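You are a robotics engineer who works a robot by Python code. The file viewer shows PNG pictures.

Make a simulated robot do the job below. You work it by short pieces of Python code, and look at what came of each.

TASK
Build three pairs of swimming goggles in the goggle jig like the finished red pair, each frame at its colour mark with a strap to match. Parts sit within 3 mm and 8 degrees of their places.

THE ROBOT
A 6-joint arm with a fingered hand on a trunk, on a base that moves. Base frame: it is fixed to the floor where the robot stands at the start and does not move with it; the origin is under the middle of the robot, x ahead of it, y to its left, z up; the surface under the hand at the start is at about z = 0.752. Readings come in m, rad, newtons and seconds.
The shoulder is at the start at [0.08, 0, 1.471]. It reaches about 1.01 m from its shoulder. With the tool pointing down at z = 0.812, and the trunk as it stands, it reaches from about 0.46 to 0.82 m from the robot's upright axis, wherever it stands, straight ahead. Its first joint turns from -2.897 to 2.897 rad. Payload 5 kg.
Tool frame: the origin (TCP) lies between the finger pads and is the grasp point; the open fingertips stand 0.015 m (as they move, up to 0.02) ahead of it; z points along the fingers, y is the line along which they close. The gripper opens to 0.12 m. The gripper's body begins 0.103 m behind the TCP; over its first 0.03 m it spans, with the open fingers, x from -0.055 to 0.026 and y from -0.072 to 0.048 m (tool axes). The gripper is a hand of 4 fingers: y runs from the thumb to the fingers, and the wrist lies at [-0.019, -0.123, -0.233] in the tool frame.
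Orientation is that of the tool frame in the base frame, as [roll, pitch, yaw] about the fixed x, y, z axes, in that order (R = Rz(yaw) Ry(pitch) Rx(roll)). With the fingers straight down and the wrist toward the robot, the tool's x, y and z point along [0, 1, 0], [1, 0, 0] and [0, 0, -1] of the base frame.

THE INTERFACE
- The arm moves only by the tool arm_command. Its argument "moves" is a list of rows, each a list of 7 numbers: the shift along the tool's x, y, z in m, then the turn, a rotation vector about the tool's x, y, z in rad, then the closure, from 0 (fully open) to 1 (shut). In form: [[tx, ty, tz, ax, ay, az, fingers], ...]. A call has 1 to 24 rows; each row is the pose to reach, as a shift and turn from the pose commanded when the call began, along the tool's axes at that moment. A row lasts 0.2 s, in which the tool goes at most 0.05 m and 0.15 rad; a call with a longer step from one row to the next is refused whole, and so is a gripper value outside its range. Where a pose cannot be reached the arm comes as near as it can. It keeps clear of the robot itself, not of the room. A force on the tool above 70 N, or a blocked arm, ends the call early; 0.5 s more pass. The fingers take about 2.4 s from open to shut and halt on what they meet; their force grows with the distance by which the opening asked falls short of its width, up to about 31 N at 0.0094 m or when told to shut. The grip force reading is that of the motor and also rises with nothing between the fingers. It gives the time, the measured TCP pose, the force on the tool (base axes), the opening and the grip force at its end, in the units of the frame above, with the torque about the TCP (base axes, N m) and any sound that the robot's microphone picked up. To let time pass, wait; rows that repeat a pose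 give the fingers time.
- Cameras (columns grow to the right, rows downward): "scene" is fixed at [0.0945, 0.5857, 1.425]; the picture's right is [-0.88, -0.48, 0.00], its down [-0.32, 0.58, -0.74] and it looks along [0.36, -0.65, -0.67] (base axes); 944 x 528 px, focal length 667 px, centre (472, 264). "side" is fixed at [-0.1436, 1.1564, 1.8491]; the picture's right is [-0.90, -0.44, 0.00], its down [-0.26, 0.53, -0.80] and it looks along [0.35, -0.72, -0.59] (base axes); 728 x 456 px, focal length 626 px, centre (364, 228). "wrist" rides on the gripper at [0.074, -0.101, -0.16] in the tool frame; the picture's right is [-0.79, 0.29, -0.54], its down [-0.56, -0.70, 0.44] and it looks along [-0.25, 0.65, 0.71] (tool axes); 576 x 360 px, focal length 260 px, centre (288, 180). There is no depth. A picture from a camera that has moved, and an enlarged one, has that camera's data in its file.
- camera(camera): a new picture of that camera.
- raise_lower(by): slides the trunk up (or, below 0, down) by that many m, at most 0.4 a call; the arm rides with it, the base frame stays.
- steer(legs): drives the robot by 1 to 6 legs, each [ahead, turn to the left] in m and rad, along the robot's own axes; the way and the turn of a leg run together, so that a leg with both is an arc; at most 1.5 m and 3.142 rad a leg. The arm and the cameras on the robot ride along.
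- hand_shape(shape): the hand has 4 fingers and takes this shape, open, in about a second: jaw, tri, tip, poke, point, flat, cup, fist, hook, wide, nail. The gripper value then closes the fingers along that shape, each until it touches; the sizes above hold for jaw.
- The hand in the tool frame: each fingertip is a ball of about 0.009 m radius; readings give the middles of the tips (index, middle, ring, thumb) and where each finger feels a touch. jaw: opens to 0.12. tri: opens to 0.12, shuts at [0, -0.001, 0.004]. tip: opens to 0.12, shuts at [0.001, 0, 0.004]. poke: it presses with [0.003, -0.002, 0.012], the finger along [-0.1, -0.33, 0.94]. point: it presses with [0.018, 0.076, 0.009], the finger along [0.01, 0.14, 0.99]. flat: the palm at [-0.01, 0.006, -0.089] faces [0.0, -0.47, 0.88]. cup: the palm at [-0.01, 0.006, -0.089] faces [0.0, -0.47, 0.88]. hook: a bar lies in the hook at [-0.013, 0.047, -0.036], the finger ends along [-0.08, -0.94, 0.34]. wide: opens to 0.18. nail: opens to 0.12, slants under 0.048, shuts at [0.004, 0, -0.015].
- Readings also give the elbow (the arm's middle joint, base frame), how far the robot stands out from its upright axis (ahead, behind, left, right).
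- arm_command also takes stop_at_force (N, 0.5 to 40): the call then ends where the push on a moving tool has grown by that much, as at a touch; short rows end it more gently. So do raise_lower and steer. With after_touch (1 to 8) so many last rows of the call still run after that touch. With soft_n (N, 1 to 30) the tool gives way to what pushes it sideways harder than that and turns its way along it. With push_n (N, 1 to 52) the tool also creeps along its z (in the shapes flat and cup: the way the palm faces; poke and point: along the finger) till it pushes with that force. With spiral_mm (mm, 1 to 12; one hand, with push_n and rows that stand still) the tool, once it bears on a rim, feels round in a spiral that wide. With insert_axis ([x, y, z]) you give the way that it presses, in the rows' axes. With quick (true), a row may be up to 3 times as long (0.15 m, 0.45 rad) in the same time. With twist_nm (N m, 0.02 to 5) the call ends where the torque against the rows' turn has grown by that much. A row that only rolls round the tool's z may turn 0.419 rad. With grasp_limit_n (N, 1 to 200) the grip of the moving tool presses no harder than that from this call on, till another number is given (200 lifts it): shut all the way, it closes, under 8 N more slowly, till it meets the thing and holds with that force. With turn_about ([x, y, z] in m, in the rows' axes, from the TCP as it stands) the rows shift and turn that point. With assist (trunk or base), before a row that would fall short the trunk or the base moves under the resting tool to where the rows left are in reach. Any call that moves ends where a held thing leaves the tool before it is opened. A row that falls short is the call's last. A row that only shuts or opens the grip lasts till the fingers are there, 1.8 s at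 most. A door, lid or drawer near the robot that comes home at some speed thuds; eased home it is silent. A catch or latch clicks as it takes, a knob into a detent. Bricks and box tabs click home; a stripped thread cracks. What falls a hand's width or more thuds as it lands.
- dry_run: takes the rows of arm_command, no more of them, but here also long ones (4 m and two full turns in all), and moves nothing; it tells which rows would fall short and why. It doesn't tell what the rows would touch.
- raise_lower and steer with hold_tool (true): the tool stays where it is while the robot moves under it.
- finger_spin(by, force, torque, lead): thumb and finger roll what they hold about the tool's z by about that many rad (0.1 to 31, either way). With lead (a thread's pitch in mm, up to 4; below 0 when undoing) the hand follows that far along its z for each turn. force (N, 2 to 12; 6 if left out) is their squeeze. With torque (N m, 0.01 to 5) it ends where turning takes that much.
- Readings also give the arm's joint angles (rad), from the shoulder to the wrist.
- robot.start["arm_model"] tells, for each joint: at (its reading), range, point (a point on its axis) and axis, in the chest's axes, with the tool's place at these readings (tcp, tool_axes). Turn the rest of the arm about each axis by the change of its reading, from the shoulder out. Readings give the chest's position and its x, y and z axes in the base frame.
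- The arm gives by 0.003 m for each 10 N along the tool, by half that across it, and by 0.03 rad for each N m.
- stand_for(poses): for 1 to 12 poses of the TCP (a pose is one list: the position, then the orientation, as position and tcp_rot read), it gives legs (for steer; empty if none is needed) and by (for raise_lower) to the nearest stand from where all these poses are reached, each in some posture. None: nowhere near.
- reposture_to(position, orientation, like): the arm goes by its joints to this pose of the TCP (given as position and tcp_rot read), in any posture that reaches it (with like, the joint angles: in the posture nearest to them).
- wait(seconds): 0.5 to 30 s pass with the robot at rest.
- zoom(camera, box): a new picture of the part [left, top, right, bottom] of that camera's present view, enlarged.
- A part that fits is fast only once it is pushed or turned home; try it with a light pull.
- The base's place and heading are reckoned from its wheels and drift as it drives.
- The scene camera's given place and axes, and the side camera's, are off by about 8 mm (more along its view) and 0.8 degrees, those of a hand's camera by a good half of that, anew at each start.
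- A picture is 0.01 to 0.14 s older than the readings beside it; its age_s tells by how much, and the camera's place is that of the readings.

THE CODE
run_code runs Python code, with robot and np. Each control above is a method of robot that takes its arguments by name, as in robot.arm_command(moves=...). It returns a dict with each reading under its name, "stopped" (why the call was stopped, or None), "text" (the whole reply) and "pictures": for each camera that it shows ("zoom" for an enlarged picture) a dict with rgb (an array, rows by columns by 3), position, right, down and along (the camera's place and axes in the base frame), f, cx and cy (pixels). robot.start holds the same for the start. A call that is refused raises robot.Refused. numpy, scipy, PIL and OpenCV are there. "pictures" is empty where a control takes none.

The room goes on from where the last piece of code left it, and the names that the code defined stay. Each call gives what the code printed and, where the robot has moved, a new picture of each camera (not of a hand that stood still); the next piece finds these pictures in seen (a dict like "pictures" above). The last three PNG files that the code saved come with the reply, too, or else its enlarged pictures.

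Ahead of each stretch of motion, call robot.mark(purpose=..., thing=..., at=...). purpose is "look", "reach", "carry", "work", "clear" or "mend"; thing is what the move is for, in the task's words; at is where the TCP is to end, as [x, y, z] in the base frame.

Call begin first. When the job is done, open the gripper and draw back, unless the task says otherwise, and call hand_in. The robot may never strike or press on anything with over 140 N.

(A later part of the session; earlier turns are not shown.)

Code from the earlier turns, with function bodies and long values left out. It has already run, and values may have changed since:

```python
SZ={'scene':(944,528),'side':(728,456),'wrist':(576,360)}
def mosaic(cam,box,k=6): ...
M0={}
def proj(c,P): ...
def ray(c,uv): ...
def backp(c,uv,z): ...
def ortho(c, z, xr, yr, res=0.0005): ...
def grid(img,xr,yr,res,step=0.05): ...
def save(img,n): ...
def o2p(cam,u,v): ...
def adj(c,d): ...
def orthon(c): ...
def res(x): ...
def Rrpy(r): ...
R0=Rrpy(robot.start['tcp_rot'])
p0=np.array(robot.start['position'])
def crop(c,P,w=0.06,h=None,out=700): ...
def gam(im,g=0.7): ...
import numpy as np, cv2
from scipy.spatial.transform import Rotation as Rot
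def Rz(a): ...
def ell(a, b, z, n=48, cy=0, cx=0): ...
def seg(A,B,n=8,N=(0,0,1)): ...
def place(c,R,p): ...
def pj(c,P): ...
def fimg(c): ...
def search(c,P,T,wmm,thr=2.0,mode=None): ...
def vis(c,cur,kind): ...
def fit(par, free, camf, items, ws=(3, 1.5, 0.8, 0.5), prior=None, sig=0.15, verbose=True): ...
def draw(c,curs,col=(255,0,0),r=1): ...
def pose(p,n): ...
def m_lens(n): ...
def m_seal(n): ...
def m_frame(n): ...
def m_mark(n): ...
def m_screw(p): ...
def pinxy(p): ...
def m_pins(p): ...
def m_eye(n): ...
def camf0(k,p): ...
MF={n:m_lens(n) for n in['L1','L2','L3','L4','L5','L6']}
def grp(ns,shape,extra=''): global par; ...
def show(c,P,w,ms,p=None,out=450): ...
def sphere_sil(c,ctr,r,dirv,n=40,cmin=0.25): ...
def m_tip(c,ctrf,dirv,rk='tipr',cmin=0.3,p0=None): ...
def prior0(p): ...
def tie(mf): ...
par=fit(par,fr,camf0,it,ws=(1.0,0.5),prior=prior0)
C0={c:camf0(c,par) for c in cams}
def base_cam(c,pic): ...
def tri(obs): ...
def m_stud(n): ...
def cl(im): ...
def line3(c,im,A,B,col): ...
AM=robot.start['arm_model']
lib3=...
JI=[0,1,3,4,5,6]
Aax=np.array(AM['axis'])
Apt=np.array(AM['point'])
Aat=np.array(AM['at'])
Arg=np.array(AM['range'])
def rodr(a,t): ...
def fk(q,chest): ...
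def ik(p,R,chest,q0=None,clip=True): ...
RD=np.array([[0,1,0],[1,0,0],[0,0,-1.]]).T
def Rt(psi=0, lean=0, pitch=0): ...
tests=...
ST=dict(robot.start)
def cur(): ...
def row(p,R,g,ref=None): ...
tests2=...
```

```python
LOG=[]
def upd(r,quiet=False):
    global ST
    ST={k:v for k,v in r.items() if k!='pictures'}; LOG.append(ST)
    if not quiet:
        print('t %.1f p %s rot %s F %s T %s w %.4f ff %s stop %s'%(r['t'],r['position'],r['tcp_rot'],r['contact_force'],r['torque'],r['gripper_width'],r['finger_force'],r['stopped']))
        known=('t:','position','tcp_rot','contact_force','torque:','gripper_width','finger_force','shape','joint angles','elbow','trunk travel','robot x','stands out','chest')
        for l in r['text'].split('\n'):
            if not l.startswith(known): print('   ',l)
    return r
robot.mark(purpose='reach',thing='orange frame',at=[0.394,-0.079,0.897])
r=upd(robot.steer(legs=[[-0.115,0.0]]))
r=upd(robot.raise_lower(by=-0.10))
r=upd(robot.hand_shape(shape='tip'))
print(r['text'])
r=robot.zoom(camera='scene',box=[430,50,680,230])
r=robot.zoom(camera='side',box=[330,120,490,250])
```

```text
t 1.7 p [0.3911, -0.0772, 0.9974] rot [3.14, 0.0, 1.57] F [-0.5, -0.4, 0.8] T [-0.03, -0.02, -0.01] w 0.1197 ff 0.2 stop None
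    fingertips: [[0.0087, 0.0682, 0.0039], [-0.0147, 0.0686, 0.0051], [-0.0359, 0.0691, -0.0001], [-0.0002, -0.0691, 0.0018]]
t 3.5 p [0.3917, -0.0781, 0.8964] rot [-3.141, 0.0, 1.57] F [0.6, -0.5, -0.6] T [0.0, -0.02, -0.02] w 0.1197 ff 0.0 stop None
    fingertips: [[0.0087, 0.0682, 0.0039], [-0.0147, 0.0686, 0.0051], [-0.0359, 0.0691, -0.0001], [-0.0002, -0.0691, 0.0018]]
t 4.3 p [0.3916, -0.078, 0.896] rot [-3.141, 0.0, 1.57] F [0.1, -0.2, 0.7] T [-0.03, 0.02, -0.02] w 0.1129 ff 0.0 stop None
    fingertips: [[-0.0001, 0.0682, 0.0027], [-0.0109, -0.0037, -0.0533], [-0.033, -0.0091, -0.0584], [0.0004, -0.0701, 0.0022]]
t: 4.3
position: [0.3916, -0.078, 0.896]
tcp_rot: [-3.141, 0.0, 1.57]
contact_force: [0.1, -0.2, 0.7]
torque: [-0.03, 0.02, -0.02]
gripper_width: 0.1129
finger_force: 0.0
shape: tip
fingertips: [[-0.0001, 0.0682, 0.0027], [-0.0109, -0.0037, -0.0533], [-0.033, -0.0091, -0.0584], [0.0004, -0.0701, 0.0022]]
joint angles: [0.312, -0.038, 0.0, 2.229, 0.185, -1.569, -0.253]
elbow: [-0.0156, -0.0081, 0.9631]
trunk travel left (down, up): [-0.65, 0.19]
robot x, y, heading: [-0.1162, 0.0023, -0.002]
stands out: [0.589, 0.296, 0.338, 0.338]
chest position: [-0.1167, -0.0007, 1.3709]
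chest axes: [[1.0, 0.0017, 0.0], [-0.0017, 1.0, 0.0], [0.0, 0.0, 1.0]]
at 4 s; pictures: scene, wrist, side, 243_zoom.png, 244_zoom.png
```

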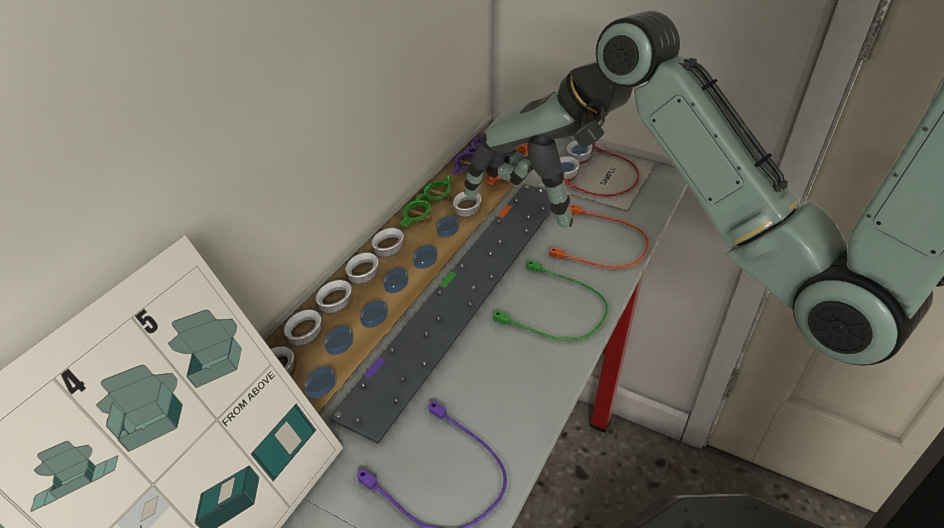

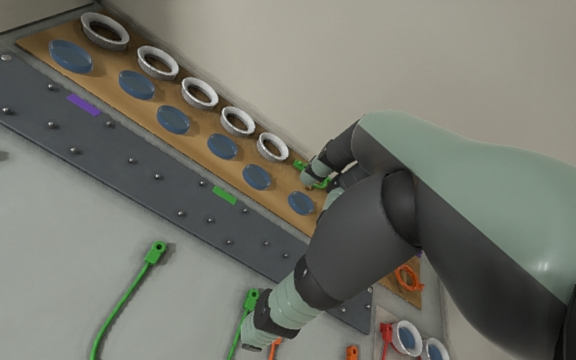

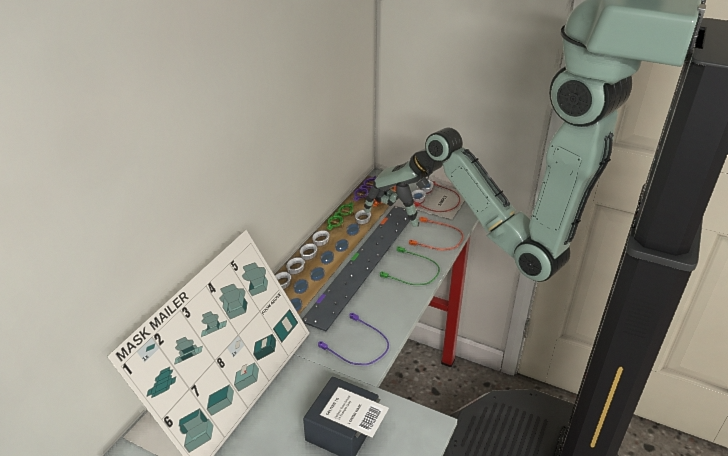

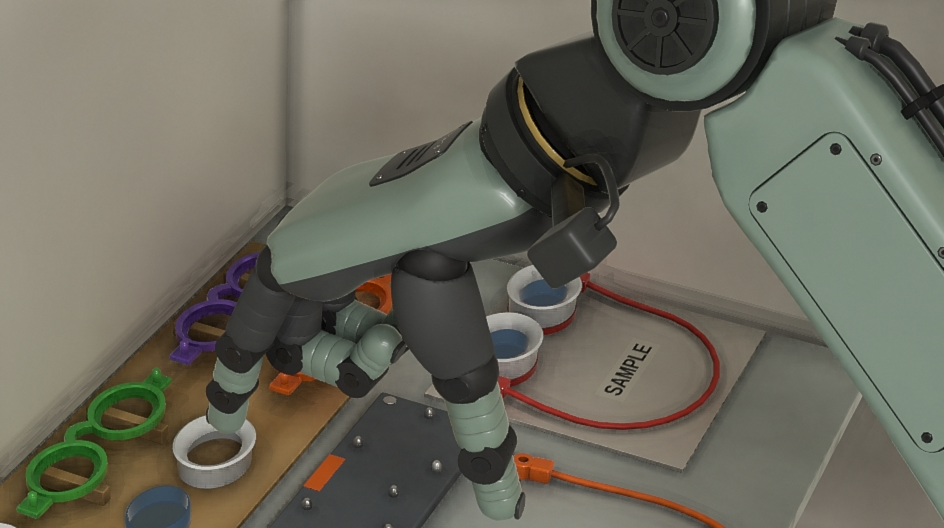

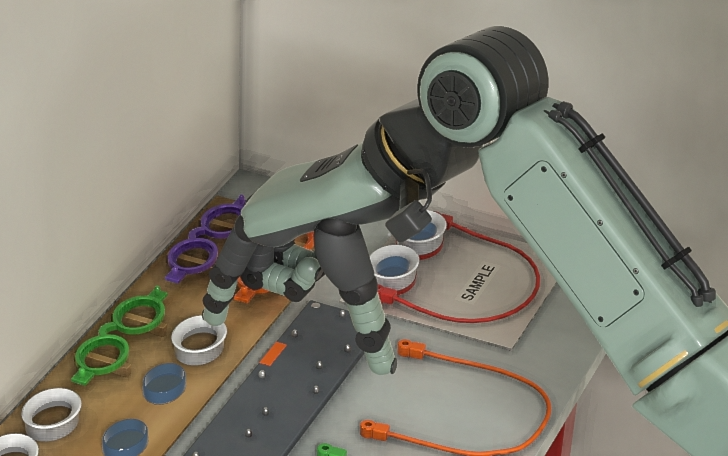

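```python
for n in['Ep1','Ep2','Eg1','Eg2','Eo1','Eo2']: par[n+'z']=par['ztab']
for n in['Fg','Fp','Fo']: par[n+'z']=par['zfr']
par['ztray']=par['ztab']+par['dtray']
for n in['L1','L2','L3','L4','L5','L6','S1','S2','S3','S4','S5','S6']: par[n+'z']=par['ztray']
def quiet_mosaic(cam,box,k):
    W,H=SZ[cam]; tw,th=W//k,H//k   # whole-pixel tiles
    x0,y0,x1,y1=[int(v) for v in box]
    nx=int(np.ceil((x1-x0)/tw)); ny=int(np.ceil((y1-y0)/th))
    x0=max(0,min(x0,W-nx*tw)); y0=max(0,min(y0,H-ny*th))
    out=None
    for j in range(ny):
        for i in range(nx):
            p=robot.zoom(camera=cam,box=[x0+i*tw,y0+j*th,min(W,x0+(i+1)*tw),min(H,y0+(j+1)*th)])['pictures']['zoom']
            if out is None: out=dict(p); out['rgb']=np.zeros((ny*H,nx*W,3),np.uint8)
            s_=out['f']/p['f']; A=np.array([[s_,0,out['cx']-s_*p['cx']+0.5*s_-0.5],[0,s_,out['cy']-s_*p['cy']+0.5*s_-0.5]])
            A[0,2]-=i*W; A[1,2]-=j*H
            out['rgb'][j*H:(j+1)*H,i*W:(i+1)*W]=cv2.warpAffine(p['rgb'],A,(W,H),flags=cv2.INTER_LINEAR,borderMode=cv2.BORDER_REPLICATE)
    orthon(out)
    if cam!='wrist':
        for k_ in('position','right','down','along'): out[k_]=C0[cam][k_]
    return out
def camT(c):
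    T=np.eye(4); T[:3,:3]=np.stack([c['right'],c['down'],c['along']],1); T[:3,3]=c['position']; return T
def setT(c,T):
    o=dict(c); o['right'],o['down'],o['along'],o['position']=T[:3,0].copy(),T[:3,1].copy(),T[:3,2].copy(),T[:3,3].copy(); return o
def mkT(p,R):
    T=np.eye(4);T[:3,:3]=R;T[:3,3]=p;return T
def v6(T): return np.concatenate([T[:3,3],Rot.from_matrix(T[:3,:3]).as_rotvec()])
def T6(v): return mkT(v[:3],Rot.from_rotvec(v[3:]).as_matrix())
inv=np.linalg.inv
Xrep0=inv(mkT(p0,R0))@camT(M0['wrist'])
HE=inv(camT(M0['wrist']))@camT(C0['wrist'])   # reported camera -> true camera
w=quiet_mosaic('wrist',[0,0,576,360],4)
Xrep=inv(mkT(*cur()))@camT(w)
print(np.round(v6(Xrep0),4),np.round(v6(Xrep),4))
def locate(w,T0,names,ws=(4,2,1,0.5),verbose=True):
    fimg(w); b=setT(w,T0); p=dict(par); fr=['k%d'%j for j in range(6)]; p.update({k:0. for k in fr})
    cf=lambda k,p: adj(b,np.array([p[k] for k in fr]))
    st={n:MF[n](par) for n in names}
    it=[('w',(lambda p,n=n:st[n])) for n in names]
    p=fit(p,fr,cf,it,ws=ws,prior=lambda p:[p[k]/0.01 for k in fr],verbose=verbose)
    if verbose: print('cam corr',np.round([p[k] for k in fr],4),'sd',np.round([p['_sd'].get(k,0) for k in fr],5))
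    return cf(0,p),p
wc,pp=locate(w,camT(w)@HE,['L1','L2','L3','L4','L5','L6','S1','S2','S3','S4','S5','Mp','Mg','P','Eg1','Eg2','W'])
SH=[dict(rep=camT(w),tcp=mkT(*cur()),sol=camT(wc),st=ST)]
def overlay(c,names,scale=0.7,p=None):
    o=dict(c); o['rgb']=gam(c['rgb'])
    for n in names: draw(o,MF[n](p or par),r=2 if scale<0.8 else 1)
    return cv2.resize(o['rgb'],None,fx=scale,fy=scale,interpolation=cv2.INTER_AREA)
save(overlay(wc,list(MF),0.75),'ov')
sc=quiet_mosaic('scene',[450,80,620,240],6)
hp=mkT(*cur())
save(np.hstack([gam(crop(sc,[0.43,-0.078,0.95],0.17,out=900)['rgb']),gam(crop(wc,[0.44,-0.078,0.94],0.12,out=900)['rgb'])]),'hand')
hc=[crop(sc,[0.43,-0.078,0.95],0.17,out=900),crop(wc,[0.44,-0.078,0.94],0.12,out=900)]
```

```text
[ 0.0733 -0.1001 -0.1576 -0.6044  0.8365  2.4494] [ 0.073  -0.1024 -0.1594 -0.6069  0.8393  2.4526]
n 745 mad mm 0.059 inl 0.97
cam corr [ 0.0034 -0.0001 -0.0013 -0.0013  0.0009  0.0026] sd [6.0e-05 8.0e-05 7.0e-05 1.6e-04 2.2e-04 1.2e-04]
Traceback (most recent call last):
  File "code19", line 54, in <module>
    save(np.hstack([gam(crop(sc,[0.43,-0.078,0.95],0.17,out=900)['rgb']),gam(crop(wc,[0.44,-0.078,0.94],0.12,out=900)['rgb'])]),'hand')
         ~~~~~~~~~^^^^^^^^^^^^^^^^^^^^^^^^^^^^^^^^^^^^^^^^^^^^^^^^^^^^^^^^^^^^^^^^^^^^^^^^^^^^^^^^^^^^^^^^^^^^^^^^^^^^^^^^^^^^^
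ValueError: all the input array dimensions except for the concatenation axis must match exactly, but along dimension 0, the array at index 0 has size 899 and the array at index 1 has size 900
at 9 s; pictures: ov.png
```

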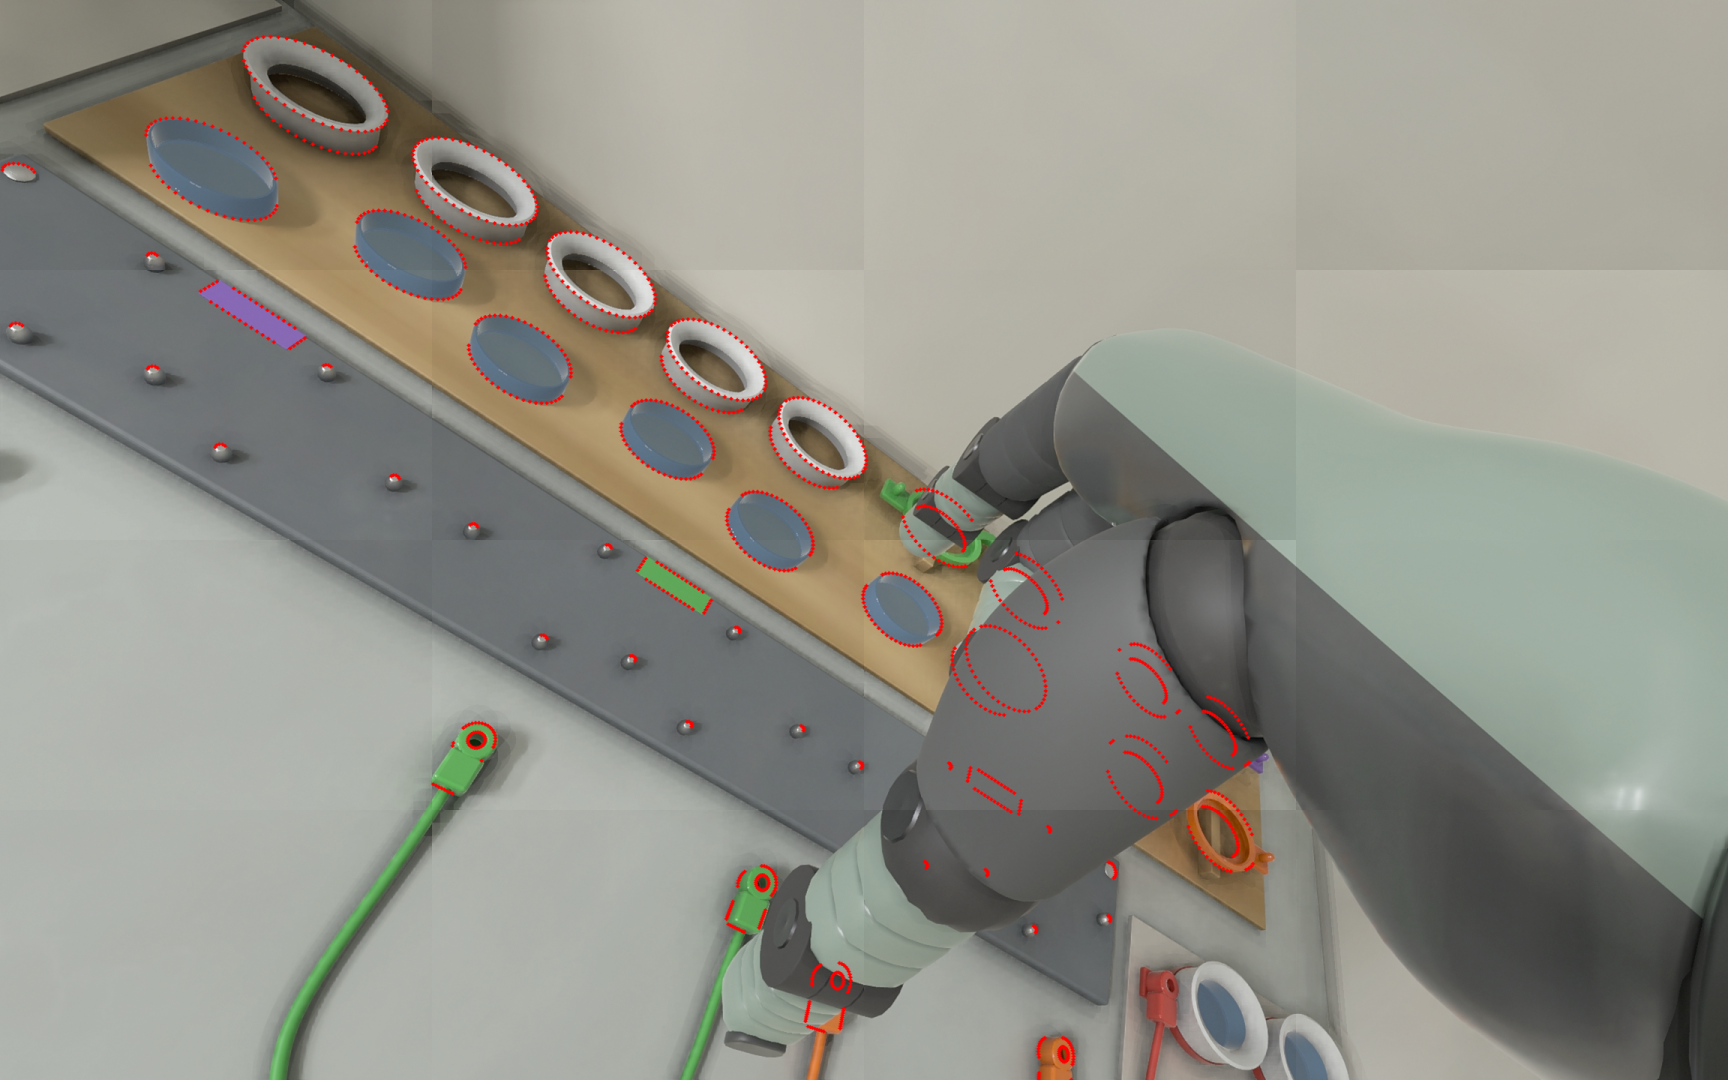

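```python
hc=[crop(sc,[0.42,-0.078,0.95],0.2,0.2001,out=900),crop(wc,[0.42,-0.078,0.94],0.14,0.1401,out=900)]
save(np.hstack([gam(h['rgb'][:899]) for h in hc]),'hand')
print(np.round(v6(inv(SH[0]['tcp'])@SH[0]['sol']),4),np.round(v6(inv(mkT(p0,R0))@camT(C0['wrist'])),4))
```

```text
[ 0.0753 -0.1029 -0.1647 -0.6046  0.8441  2.4484] [ 0.0757 -0.104  -0.1642 -0.6023  0.8427  2.4479]
at 9 s; pictures: hand.png
```

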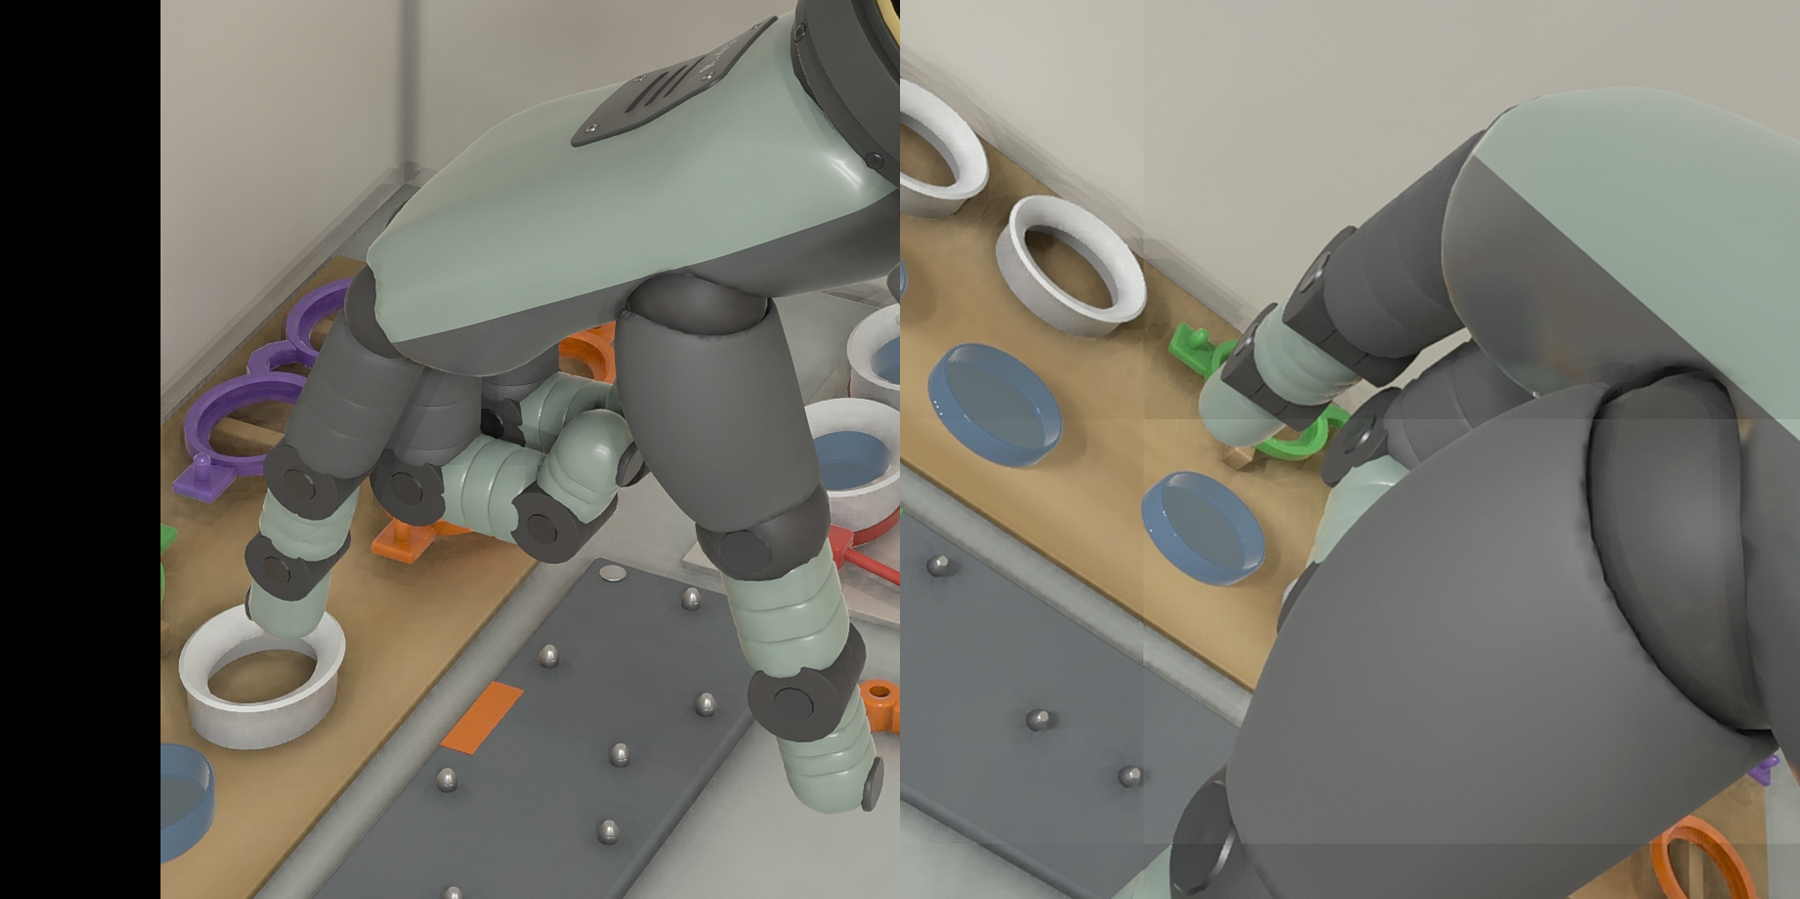

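```python
Ti=inv(SH[0]['tcp'])
for n,a,b in(('iPIP',(300,486),(416,272)),('iDIP',(276,569),(345,348)),('mPIP',(407,488),(460,438)),('tMCP',(745,553),(305,840)),('itip',(290,603),(340,405)),('palm corner',(390,342),(575,158))):
    X,e=tri([(hc[0],a),(hc[1],b)]); print(n,np.round(Ti[:3,:3]@X+Ti[:3,3],4),e)
def onplane(c,uv,xt,T):
    Ti=inv(T); o=Ti[:3,:3]@c['position']+Ti[:3,3]; d=Ti[:3,:3]@ray(c,np.array(uv,float)); return np.round(o+d*(xt-o[0])/d[0],4)
for n,uv,xt in(('mDIP',(542,528),-0.002),('tIP',(793,704),0.011),('iMCP',(385,315),0.012),('ttip',(828,775),0)):
    print(n,onplane(hc[0],uv,xt,SH[0]['tcp']))
```

```text
iPIP [ 0.0153  0.0581 -0.0444] [array([-0.2, -0.7]), array([-0.8,  0.5])]
iDIP [ 0.0091  0.0675 -0.0139] [array([1.2, 3.1]), array([ 3.3, -2.3])]
mPIP [-0.0071  0.0423 -0.0351] [array([0.4, 1.3]), array([ 1.5, -1. ])]
tMCP [ 0.0159 -0.0492 -0.061 ] [array([0.5, 0.4]), array([ 0.6, -1.2])]
itip [-0.0006  0.0694  0.0016] [array([0.4, 0.9]), array([ 0.9, -0.7])]
palm corner [ 0.0232  0.0319 -0.093 ] [array([0. , 0.8]), array([ 1.4, -0.6])]
mDIP [-0.002   0.0061 -0.0392]
tIP [ 0.011  -0.0614 -0.0226]
iMCP [ 0.012   0.0389 -0.0918]
ttip [ 0.     -0.0673  0.0022]
at 9 s; pictures: none, as the robot has not moved
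```

```python
def chain(P,rs,n=4):
    out=[]
    for i in range(len(P)-1):
        for t in np.linspace(0,1,n,endpoint=False): out.append(list((1-t)*np.array(P[i])+t*np.array(P[i+1]))+[(1-t)*rs[i]+t*rs[i+1]])
    out.append(list(P[-1])+[rs[-1]]); return out
def hand(wd):
    yt=wd/2+0.009; u=(0.069-yt)/0.035
    S={}
    S['idx']=chain([(0,yt,0.0035),(0.001,yt-0.002+0.012*u,-0.015+0.002*u),(0.006,0.057-0.008*u,-0.045+0.003*u),(0.011,0.036,-0.086)],[0.009,0.0108,0.0115,0.013])+[[0,yt+0.002,0.003,0.009]]
    S['thb']=chain([(0,-yt,0.003),(0,-yt+0.007-0.012*u,-0.0226),(0.003,-0.049+0.004*u,-0.061),(0.003,-0.035,-0.11)],[0.0095,0.012,0.013,0.02])
    S['mid']=chain([(-0.013,0.036,-0.09),(-0.017,0.042,-0.036),(-0.012,0.006,-0.039),(-0.011,-0.004,-0.053)],[0.013,0.0115,0.0108,0.009])
    S['rng']=chain([(-0.038,0.032,-0.09),(-0.039,0.037,-0.041),(-0.034,0.001,-0.044),(-0.033,-0.009,-0.058)],[0.013,0.0115,0.0108,0.009])
    S['palm']=sum([chain([(x,0.03,-0.1),(x*0.8-0.004,-0.07,-0.17)],[0.018,0.025],5) for x in(0.011,-0.016,-0.042)],[])
    S['cam']=[[0.078,-0.113,-0.172,0.026],[0.05,-0.11,-0.19,0.025]]
    S['wrist']=chain([(-0.019,-0.08,-0.177),(-0.019,-0.123,-0.233)],[0.04,0.045])
    return {k:np.array(v) for k,v in S.items()}
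BA=np.array([0.4421,0.7558]);BB=np.array([0.5923,1.0146])
def d_board(P):
    q=P[:,[0,2]]; t=np.clip((q-BA)@(BB-BA)/((BB-BA)@(BB-BA)),0,1); d=np.linalg.norm(q-(BA+t[:,None]*(BB-BA)),axis=1)
    d=np.where(((q-BA)@np.array([0.865,-0.502])>0)&(q[:,1]<1.0146),0,d)   # treat the space under the board as taken
    return np.hypot(d,np.maximum(0,0.2716-P[:,1]))
def d_ell(P,o,a,yaw,b,z0,z1):
    q=(P-o)@Rz(yaw); rho=np.hypot(q[:,0]/b,q[:,1]/a)+1e-9; g=np.hypot(q[:,0]/b**2,q[:,1]/a**2)/rho+1e-9
    dr=np.maximum(0,(rho-1)/g); dz=np.maximum(0,np.maximum(z0-q[:,2],q[:,2]-z1)); return np.hypot(dr,dz)
def obstacles(P,skip=()):
    D={'wall':0.641-P[:,0],'rwall':P[:,1]+0.495,'board':d_board(P)}
    D['surf']=P[:,2]-np.where(P[:,0]>0.495,par['ztray'],np.where((P[:,0]>0.405)&(P[:,1]<0.255),par['Jz'],par['ztab']))
    for n in MF:
        if n in skip or n+'x' not in par or n[0] not in 'LSFE': continue
        R,o=pose(par,n); a=par[n+'a']
        if n[0]=='L': D[n]=d_ell(P,o,0.0225,a,0.0165,0,0.012)
        if n[0]=='S': D[n]=np.minimum(d_ell(P,o,0.026,a,0.02,0,0.016),d_ell(P,o,0.0285,a,0.0225,0.014,0.016))
        if n[0]=='F': D[n]=np.min([d_ell(P,o+R@[0,s*0.033,0],0.027,a,0.021,0,0.006) for s in(-1,1)]+[d_ell(P,o+R@[0,s*0.068,0],0.0025,a,0.0025,0,0.0115) for s in(-1,1)]+[d_ell(P,o+R@[0,s*0.068,0],0.009,a,0.009,0,0.003) for s in(-1,1)]+[d_ell(P,o+R@[0.011,0,0],0.012,a,0.009,0,0.006)],0)
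        if n[0]=='E': D[n]=np.minimum(d_ell(P,o,0.0061,a,0.0061,0,0.0102),d_ell(P,o+R@[-0.011,0,0],0.0065,a,0.0065,0,0.0102))
    Jo=np.array([par['Jx'],par['Jy'],par['Jz']])
    D['pins']=np.min([d_ell(P,Jo+Rz(par['Ja'])@[x,y+k*par['Jd'],0],0.002,0,0.002,0,0.005) for k in(-1,0,1) for x,y in pinxy(par)],0)
    return D
def clear(p,R,wd,skip=(),lim=0.012,arm=False):
    out={}
    for k,S in hand(wd).items():
        P=S[:,:3]@R.T+p
        for n,d in obstacles(P,skip).items():
            v=(d-S[:,3]).min()
            if v<lim and v<out.get(n,(9,''))[0]: out[n]=(v,k)
    return ' '.join('%s/%s:%.1f'%(n,k,v*1000) for n,(v,k) in sorted(out.items(),key=lambda t:t[1][0]))
PZ=np.array([0,0,0.0035])
def tcp_for(pinch,R): return np.array(pinch)-R@PZ
def rad(a,b,psi): t=np.radians(psi); return 1/np.hypot(np.cos(t)/b,np.sin(t)/a)
for psi in(-45,-50,-55,-60):
    for lean in(10,15,20,25):
        R=Rt(psi,lean); wd=2*rad(0.027,0.021,psi)+0.007
        print('Fp',psi,lean,clear(tcp_for([par['Fpx'],par['Fpy']-0.033,par['zfr']+0.007],R),R,wd,skip=('Fo',),lim=0.02))
for psi,lean in((-55,15),(-60,15),(-60,20),(55,-25),(55,-30),(60,-25),(60,-30),(65,-30),(60,-35)):
    R=Rt(psi,lean); wd=2*rad(0.0285,0.0225,psi)+0.005
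    for n in('S1','S2','S3'):
        print(n,psi,lean,clear(tcp_for([par[n+'x'],par[n+'y'],par['ztray']+0.012],R),R,wd,skip=(n,'L1','L2','L3','L4','L5','L6'),lim=0.015))
```

```text
Fp -45 10 wall/idx:-5.7 Fp/thb:2.8 surf/thb:8.6
Fp -45 15 wall/idx:-2.8 Fp/thb:2.8 surf/thb:8.5
Fp -45 20 wall/idx:-0.1 Fp/thb:2.8 surf/thb:8.5
Fp -45 25 wall/idx:0.9 Fp/thb:2.8 surf/thb:8.5 rwall/palm:16.4
Fp -50 10 wall/idx:-2.4 Fp/thb:2.8 surf/thb:8.6
Fp -50 15 wall/idx:0.6 Fp/thb:2.8 surf/thb:8.5
Fp -50 20 Fp/thb:2.8 wall/idx:2.9 surf/thb:8.5
Fp -50 25 Fp/thb:2.8 wall/idx:3.9 surf/thb:8.5 rwall/palm:19.9
Fp -55 10 wall/idx:1.0 Fp/thb:2.8 surf/thb:8.6
Fp -55 15 Fp/thb:2.8 wall/idx:4.3 surf/thb:8.5
Fp -55 20 Fp/thb:2.8 wall/idx:6.1 surf/thb:8.5
Fp -55 25 Fp/thb:2.8 wall/idx:7.2 surf/thb:8.5
Fp -60 10 Fp/idx:1.5 wall/idx:4.7 surf/thb:8.6
Fp -60 15 Fp/idx:1.5 wall/idx:8.2 surf/thb:8.5
Fp -60 20 Fp/idx:1.5 surf/thb:8.5 wall/idx:9.5
Fp -60 25 Fp/idx:1.5 surf/thb:8.5 wall/idx:10.7
S1 -55 15 board/cam:-17.1 S2/idx:0.7 surf/thb:3.0
S2 -55 15 board/cam:-11.5 surf/thb:3.0 S1/thb:4.0 S3/idx:4.4 wall/idx:6.0
S3 -55 15 surf/thb:3.0 S4/idx:5.0 wall/idx:5.8 S2/thb:7.7
S1 -60 15 board/cam:-25.5 S2/idx:-2.2 surf/thb:3.0
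S2 -60 15 board/cam:-14.6 S3/idx:1.0 S1/thb:1.2 surf/thb:3.0 wall/idx:9.9
S3 -60 15 S4/idx:1.6 surf/thb:3.0 S2/thb:4.5 wall/idx:9.7
S1 -60 20 board/cam:-12.1 S2/idx:-2.7 surf/thb:3.0
S2 -60 20 board/cam:-5.8 S3/idx:0.4 S1/thb:1.2 surf/thb:3.0 wall/idx:11.1
S3 -60 20 S4/idx:0.9 surf/thb:3.0 S2/thb:4.5 wall/idx:10.9
S1 55 -25 board/palm:-18.0 surf/thb:3.0 wall/rng:5.8
S2 55 -25 wall/rng:-5.2 surf/thb:3.0 S3/thb:7.9 S1/idx:9.0
S3 55 -25 wall/rng:-5.4 S2/idx:1.3 surf/thb:3.0 S4/thb:7.4
S1 55 -30 board/palm:-18.0 surf/thb:2.9 wall/rng:9.9
S2 55 -30 wall/rng:-1.1 surf/thb:2.9 S1/idx:7.5 S3/thb:8.0
S3 55 -30 wall/rng:-1.3 S2/idx:0.2 surf/thb:2.9 S4/thb:7.4
S1 60 -25 board/palm:-17.3 surf/thb:3.0 wall/rng:7.7 S2/thb:12.4
S2 60 -25 wall/rng:-3.2 surf/thb:3.0 S3/thb:4.7 S1/idx:5.8
S3 60 -25 wall/rng:-3.4 S2/idx:-1.4 surf/thb:3.0 S4/thb:4.2
S1 60 -30 board/palm:-18.0 surf/thb:2.9 wall/rng:12.1 S2/thb:12.4
S2 60 -30 wall/rng:1.1 surf/thb:2.9 S1/idx:4.4 S3/thb:4.8
S3 60 -30 S2/idx:-2.3 wall/rng:0.9 surf/thb:2.9 S4/thb:4.2
S1 65 -30 board/palm:-17.6 surf/thb:2.9 S2/thb:9.1 wall/rng:14.5
S2 65 -30 S3/thb:1.6 S1/idx:1.7 surf/thb:2.9 wall/rng:3.5
S3 65 -30 S2/idx:-4.7 S4/thb:1.1 surf/thb:2.9 wall/rng:3.3
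S1 60 -35 board/palm:-18.0 surf/thb:2.9 S2/thb:12.4
S2 60 -35 surf/thb:2.9 S1/idx:2.9 S3/thb:4.8 wall/rng:5.5
S3 60 -35 S2/idx:-3.3 surf/thb:2.9 S4/thb:4.3 wall/rng:5.3
at 9 s; pictures: none, as the robot has not moved
```

```python
def minclear(p,R,wd,names=('wall','rwall','board')):
    S=np.vstack(list(hand(wd).values())); P=S[:,:3]@R.T+p
    return min((0.641-P[:,0]-S[:,3]).min(),(d_board(P)-S[:,3]).min())
for n in('S1','S2'):
    L=[]
    for psi in range(-90,95,5):
        for lean in range(-45,46,5):
            R=Rt(psi,lean); wd=2*rad(0.0285,0.0225,psi)+0.005
            L.append((minclear(tcp_for([par[n+'x'],par[n+'y'],par['ztray']+0.012],R),R,wd),psi,lean))
    L.sort(reverse=True)
    seenp=set()
    for v,psi,lean in L[:150]:
        if psi in seenp or v<0.002: continue
        seenp.add(psi); R=Rt(psi,lean); wd=2*rad(0.0285,0.0225,psi)+0.005
        print(n,psi,lean,clear(tcp_for([par[n+'x'],par[n+'y'],par['ztray']+0.012],R),R,wd,skip=(n,'L1','L2','L3','L4','L5','L6','S3','S4','S5')+(('S2',) if n=='S1' else ()),lim=0.02))
for n in('L1','L2'):
    R=Rt(0,0); print(n,clear(tcp_for([par[n+'x'],par[n+'y'],par['ztray']+0.013],R),R,0.042,skip=(n,),lim=0.04))
for n in('L3','L4','L5','L6'):
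    R=Rt(0,0); print(n,clear(tcp_for([par[n+'x'],par[n+'y'],par['ztray']+0.013],R),R,0.042,skip=(n,),lim=0.02))
```

```text
S1 -45 45 surf/thb:2.9 wall/idx:16.1 board/thb:18.5
S1 -50 45 surf/thb:2.9 board/thb:15.9 wall/idx:18.2
S1 -40 45 surf/thb:2.9 wall/idx:13.6
S1 -55 45 surf/thb:2.9 board/thb:13.5
S1 -60 45 surf/thb:2.9 board/thb:11.2
S1 -35 45 surf/thb:2.9 wall/idx:10.7
S1 -65 45 surf/thb:2.9 board/thb:9.2
S1 -30 45 surf/thb:2.9 wall/idx:8.0
S1 -70 45 surf/thb:2.9 board/thb:7.5
S1 -25 45 surf/thb:2.9 wall/idx:5.5
S1 -75 45 surf/thb:2.9 board/thb:5.2
S1 -20 45 surf/thb:2.9 wall/idx:3.3
S1 -80 45 board/thb:2.6 surf/thb:2.9
S2 90 -45 S1/idx:-8.3 surf/thb:2.9
S2 85 -45 S1/idx:-8.3 surf/thb:2.9
S2 80 -45 S1/idx:-7.4 surf/thb:2.9
S2 75 -45 S1/idx:-5.8 surf/thb:2.9
S2 -75 45 S1/thb:-5.0 surf/thb:2.9
S2 70 -45 S1/idx:-4.3 surf/thb:2.9 wall/idx:18.4
S2 -70 45 S1/thb:-3.4 surf/thb:2.9 wall/idx:18.4
S2 -80 45 S1/thb:-6.8 surf/thb:2.9 board/cam:16.9
S2 65 -45 S1/idx:-2.5 surf/thb:2.9 wall/idx:15.3
S2 -65 45 S1/thb:-1.3 surf/thb:2.9 wall/idx:15.3
S2 60 -45 S1/idx:0.0 surf/thb:2.9 wall/idx:12.4
S2 -60 45 S1/thb:1.3 surf/thb:2.9 wall/idx:12.4
S2 55 -45 S1/idx:2.0 surf/thb:2.9 wall/idx:9.7
S2 -55 45 surf/thb:2.9 S1/thb:4.2 wall/idx:9.7
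S2 50 -45 surf/thb:2.9 S1/idx:4.4 wall/idx:7.3
S2 -50 45 surf/thb:2.9 S1/thb:7.2 wall/idx:7.3
S2 -85 45 S1/thb:-7.7 surf/thb:2.9 board/cam:6.4
S2 45 -45 surf/thb:2.9 wall/idx:5.1 S1/idx:6.9
S2 -45 45 surf/thb:2.9 wall/idx:5.1 S1/thb:10.3
S2 40 -45 surf/thb:2.9 wall/idx:3.2 S1/idx:9.6
S2 -40 45 wall/idx:2.7 surf/thb:2.9 S1/thb:13.4
L1 surf/thb:0.0 S1/idx:0.2 pins/thb:18.4 board/palm:32.8 S2/rng:35.5 L2/rng:35.5
L2 S2/idx:-8.4 surf/thb:4.0 S3/idx:27.8 L3/thb:32.7 pins/thb:34.9 wall/idx:35.9 L1/thb:37.1 S1/idx:38.6
L3 S3/idx:1.1 surf/thb:4.0
L4 S4/idx:-7.3 surf/thb:4.0
L5 S5/idx:1.1 surf/thb:4.0 pins/thb:19.4
L6 Fg/idx:-3.4 surf/thb:4.0
at 9 s; pictures: none, as the robot has not moved
```

```python
from scipy.spatial.transform import Slerp
from scipy.ndimage import gaussian_filter1d
X=inv(SH[0]['tcp'])@SH[0]['sol']
EST=mkT(*cur()); G=0.0
def est(): return EST[:3,3].copy(),EST[:3,:3].copy()
def gw(wd): return float(np.clip(1-wd/0.12,0,1))
def plan(keys,step=0.04,astep=0.12,rnd=0.012,nmin=2,ease=True):
    p0,R0=est(); K=[(p0,R0,G)]+[(np.array(p,float),R,g) for p,R,g in keys]
    D=[];
    for (pa,Ra,ga),(pb,Rb,gb) in zip(K[:-1],K[1:]):
        rv=Rot.from_matrix(Ra.T@Rb).as_rotvec()
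        c=max(np.linalg.norm(pb-pa)/step,np.linalg.norm(rv)/astep,abs(gb-ga)/0.09 if gb<0.999 and ga<0.999 else 0,1e-3); n=max(2,int(c*40))
        for t in np.arange(n)/n: D.append(np.concatenate([R0.T@(pa+t*(pb-pa)-p0),Rot.from_matrix(R0.T@Ra@Rot.from_rotvec(rv*t).as_matrix()).as_rotvec(),[ga+t*(gb-ga)]]))
    D.append(np.array(row(K[-1][0],K[-1][1],K[-1][2],(p0,R0)))); D=np.array(D)
    if len(K)>2 and rnd>0:
        sg=rnd/step*40; m=min(len(D)-1,int(4*sg)+1)
        E=np.vstack([2*D[0]-D[m:0:-1],D,2*D[-1]-D[-2:-m-2:-1]]); Ds=gaussian_filter1d(E,sg,axis=0,mode='nearest')[m:-m]; Ds[-1]=D[-1]; D=Ds
    L=(len(D)-1)/40
    n=max(nmin,int(np.ceil(L+(1.6 if ease else 0))))
    v=np.ones(n)
    if ease and n>=4: v[0]=0.5; v[-1]=0.25; v[-2]=0.65
    elif ease and n>=2: v[-1]=0.5
    s=np.cumsum(v)/v.sum()*(len(D)-1)
    rows=np.array([[np.interp(x,np.arange(len(D)),D[:,j]) for j in range(7)] for x in s]); rows[:,6]=np.clip(rows[:,6],0,1)
    return rows
def rows_clear(rows,skip=(),lim=0.006,wd=None):
    p0,R0=est()
    for i,r in enumerate(rows):
        c=clear(p0+R0@r[:3],R0@Rot.from_rotvec(r[3:6]).as_matrix(),wd or 0.12*(1-r[6]),skip,lim)
        if c: print('  row',i+1,'/',len(rows),c)
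def run(rows,quiet=False,**kw):
    global EST,G
    rows=np.array(rows,float); before=mkT(*cur())
    r=upd(robot.arm_command(moves=[[float(v) for v in x] for x in rows],**kw),quiet)
    G=float(rows[-1][6])
    if r['stopped'] is None and 'push_n' not in kw and 'soft_n' not in kw: EST=EST@T6(rows[-1][:6])
    else:
        d=np.array(r['position'])-before[:3,3]; EST=EST.copy(); EST[:3,3]+=d
    return r
def chk(rows):
    t=robot.dry_run(moves=[[float(v) for v in x] for x in rows])['text']
    if not t.startswith('every'): print('DRY',t[:300]); return False
    return True
RF=Rt(-55,20)
pinch=np.array([par['Fox'],par['Foy']-0.033,par['zfr']+0.007])
wd=2*rad(0.027,0.021,55)+0.008
tgt=tcp_for(pinch+[0,0,0.028],RF)
rows=plan([(tgt+[-0.01,0.02,0.04],RF,gw(wd)),(tgt,RF,gw(wd))])
print(len(rows),wd); rows_clear(rows,lim=0.015)
if chk(rows):
    robot.mark(purpose='reach',thing='orange frame',at=list(tcp_for(pinch,RF)))
    r=run(rows); print(tgt)
```

```text
12 0.05699280779540528
t 14.0 p [0.5336, -0.3831, 0.8059] rot [-3.141, -0.353, 0.613] F [0.2, -0.6, -0.1] T [-0.01, -0.05, -0.05] w 0.0565 ff 0.1 stop None
    fingertips: [[0.0002, 0.0379, 0.0047], [-0.0117, -0.0048, -0.0559], [-0.0328, -0.0081, -0.066], [0.0003, -0.0393, 0.0051]]
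    joints allow a turn about the tool's z of: [1.571, -1.396]
[ 0.53277443 -0.38220732  0.80419125]
at 14 s; pictures: scene, wrist, side
```

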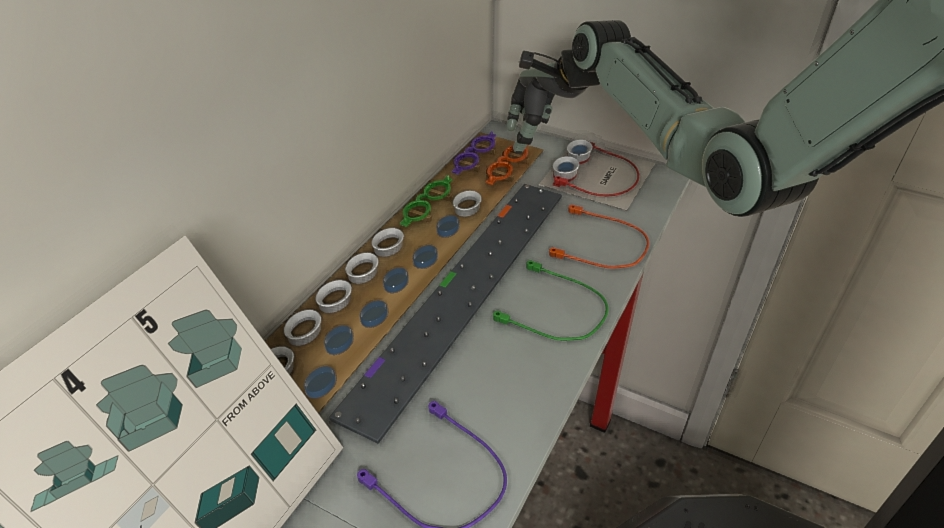

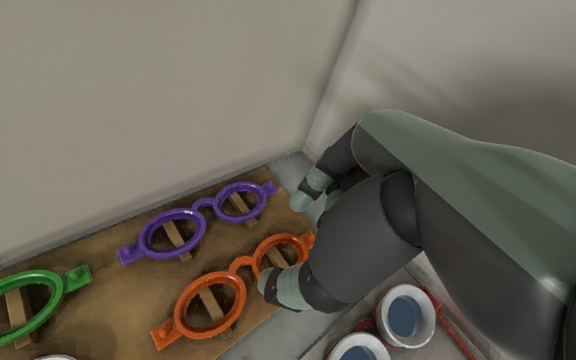

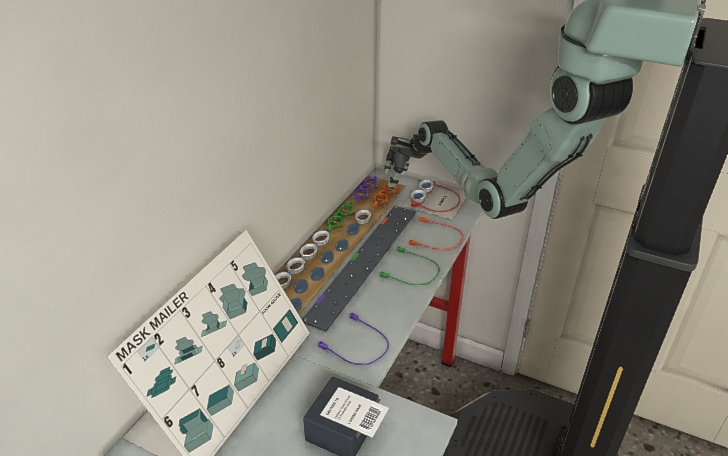

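```python
def handmask(c,T,grow=0.002):
    ft=np.array(ST['fingertips']); wd=ft[0,1]-ft[3,1]-0.018
    m=np.ones(c['rgb'].shape[:2],np.uint8)
    for k,S in hand(wd).items():
        if k in('cam','wrist') and c.get('isw'): continue
        P=S[:,:3]@T[:3,:3].T+T[:3,3]
        for q,r_ in zip(P,S[:,3]):
            d=q-c['position']; D=np.linalg.norm(d); r_=r_+grow
            if d@c['along']<0.02 or D<r_*1.1: continue
            N,_=sphere_sil(c,q,r_,np.zeros(3),n=20,cmin=-1); pts=q+N*r_
            if ((pts-c['position'])@c['along']).min()<0.01: continue
            cv2.fillConvexPoly(m,np.clip(pj(c,pts),-2e4,2e4).astype(np.int32),0)
    return m>0
def inview(c,n):
    P=np.vstack([x[0][0] for x in MF[n](par)]); z=(P-c['position'])@c['along']; uv=pj(c,P); H,W=c['rgb'].shape[:2]
    return ((z>0.03)&(uv[:,0]>0)&(uv[:,0]<W)&(uv[:,1]>0)&(uv[:,1]<H)).sum()>8
def shot(box=(0,0,576,360),k=4,skip=(),use=None,ws=(3,1.5,0.8,0.4),T0=None):
    global EST,wc
    w=quiet_mosaic('wrist',box,k); rep=camT(w); T0=mkT(*cur()) if T0 is None else T0
    w=setT(w,T0@X); w['isw']=True; w['mask']=handmask(w,T0)
    names=[n for n in (use or MF) if n not in skip and inview(w,n)]
    wc,pp=locate(w,T0@X,names,ws=ws,verbose=False)
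    SH.append(dict(rep=rep,tcp=mkT(*cur()),sol=camT(wc),st=ST,sd=[pp['_sd'].get('k%d'%j,1) for j in range(6)]))
    new=camT(wc)@inv(X)
    print('shot n',pp['_n'],'mad %.3f inl %.2f'%(pp['_mad'],pp['_in']),'sd',np.round(np.array(SH[-1]['sd'])*1000,2),'| vs reading',np.round((new[:3,3]-cur()[0])*1000,1),np.round(Rot.from_matrix(new[:3,:3]@cur()[1].T).as_rotvec()*1000,1),'| vs expected',np.round((new[:3,3]-EST[:3,3])*1000,1),np.round(Rot.from_matrix(new[:3,:3]@EST[:3,:3].T).as_rotvec()*1000,1))
    EST=new; wc['names']=names
    return wc
def tipsW(T=None):
    T=EST if T is None else T
    return np.array(ST['fingertips'])[[0,3]]@T[:3,:3].T+T[:3,3]
def tipcurves(c,T=None):
    return [m_tip(c,lambda p,t=t:t,(0,0,-1),cmin=-2,p0=par) for t in tipsW(T)]
def fixed(cam,P,half=0.06,k=6):
    c=dict(C0[cam]); W,H=SZ[cam]; f={'scene':666.85,'side':626.4}[cam]; c.update(f=f,cx=W/2,cy=H/2)
    uv=proj(c,P); s=f/((np.array(P)-c['position'])@c['along'])*half
    return quiet_mosaic(cam,[uv[0]-s,uv[1]-s,uv[0]+s,uv[1]+s],k)
wc=shot()
save(overlay(wc,wc['names'],0.7),'ov')
sc=fixed('scene',EST[:3,3],0.07)
save(np.hstack([show(c,EST[:3,3]-[0,0,0.005],0.12,tipcurves(c),out=850)[:849] for c in(sc,wc)]),'tips')
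```

```text
shot n 87 mad 0.092 inl 0.90 sd [0.53 0.41 0.45 1.51 2.67 0.79] | vs reading [ 3.1 -3.3 -6.7] [ 45.9 -53.8  29.9] | vs expected [ 3.9 -4.2 -5. ] [ 48.5 -56.7  32.2]
at 14 s; pictures: ov.png, tips.png
```

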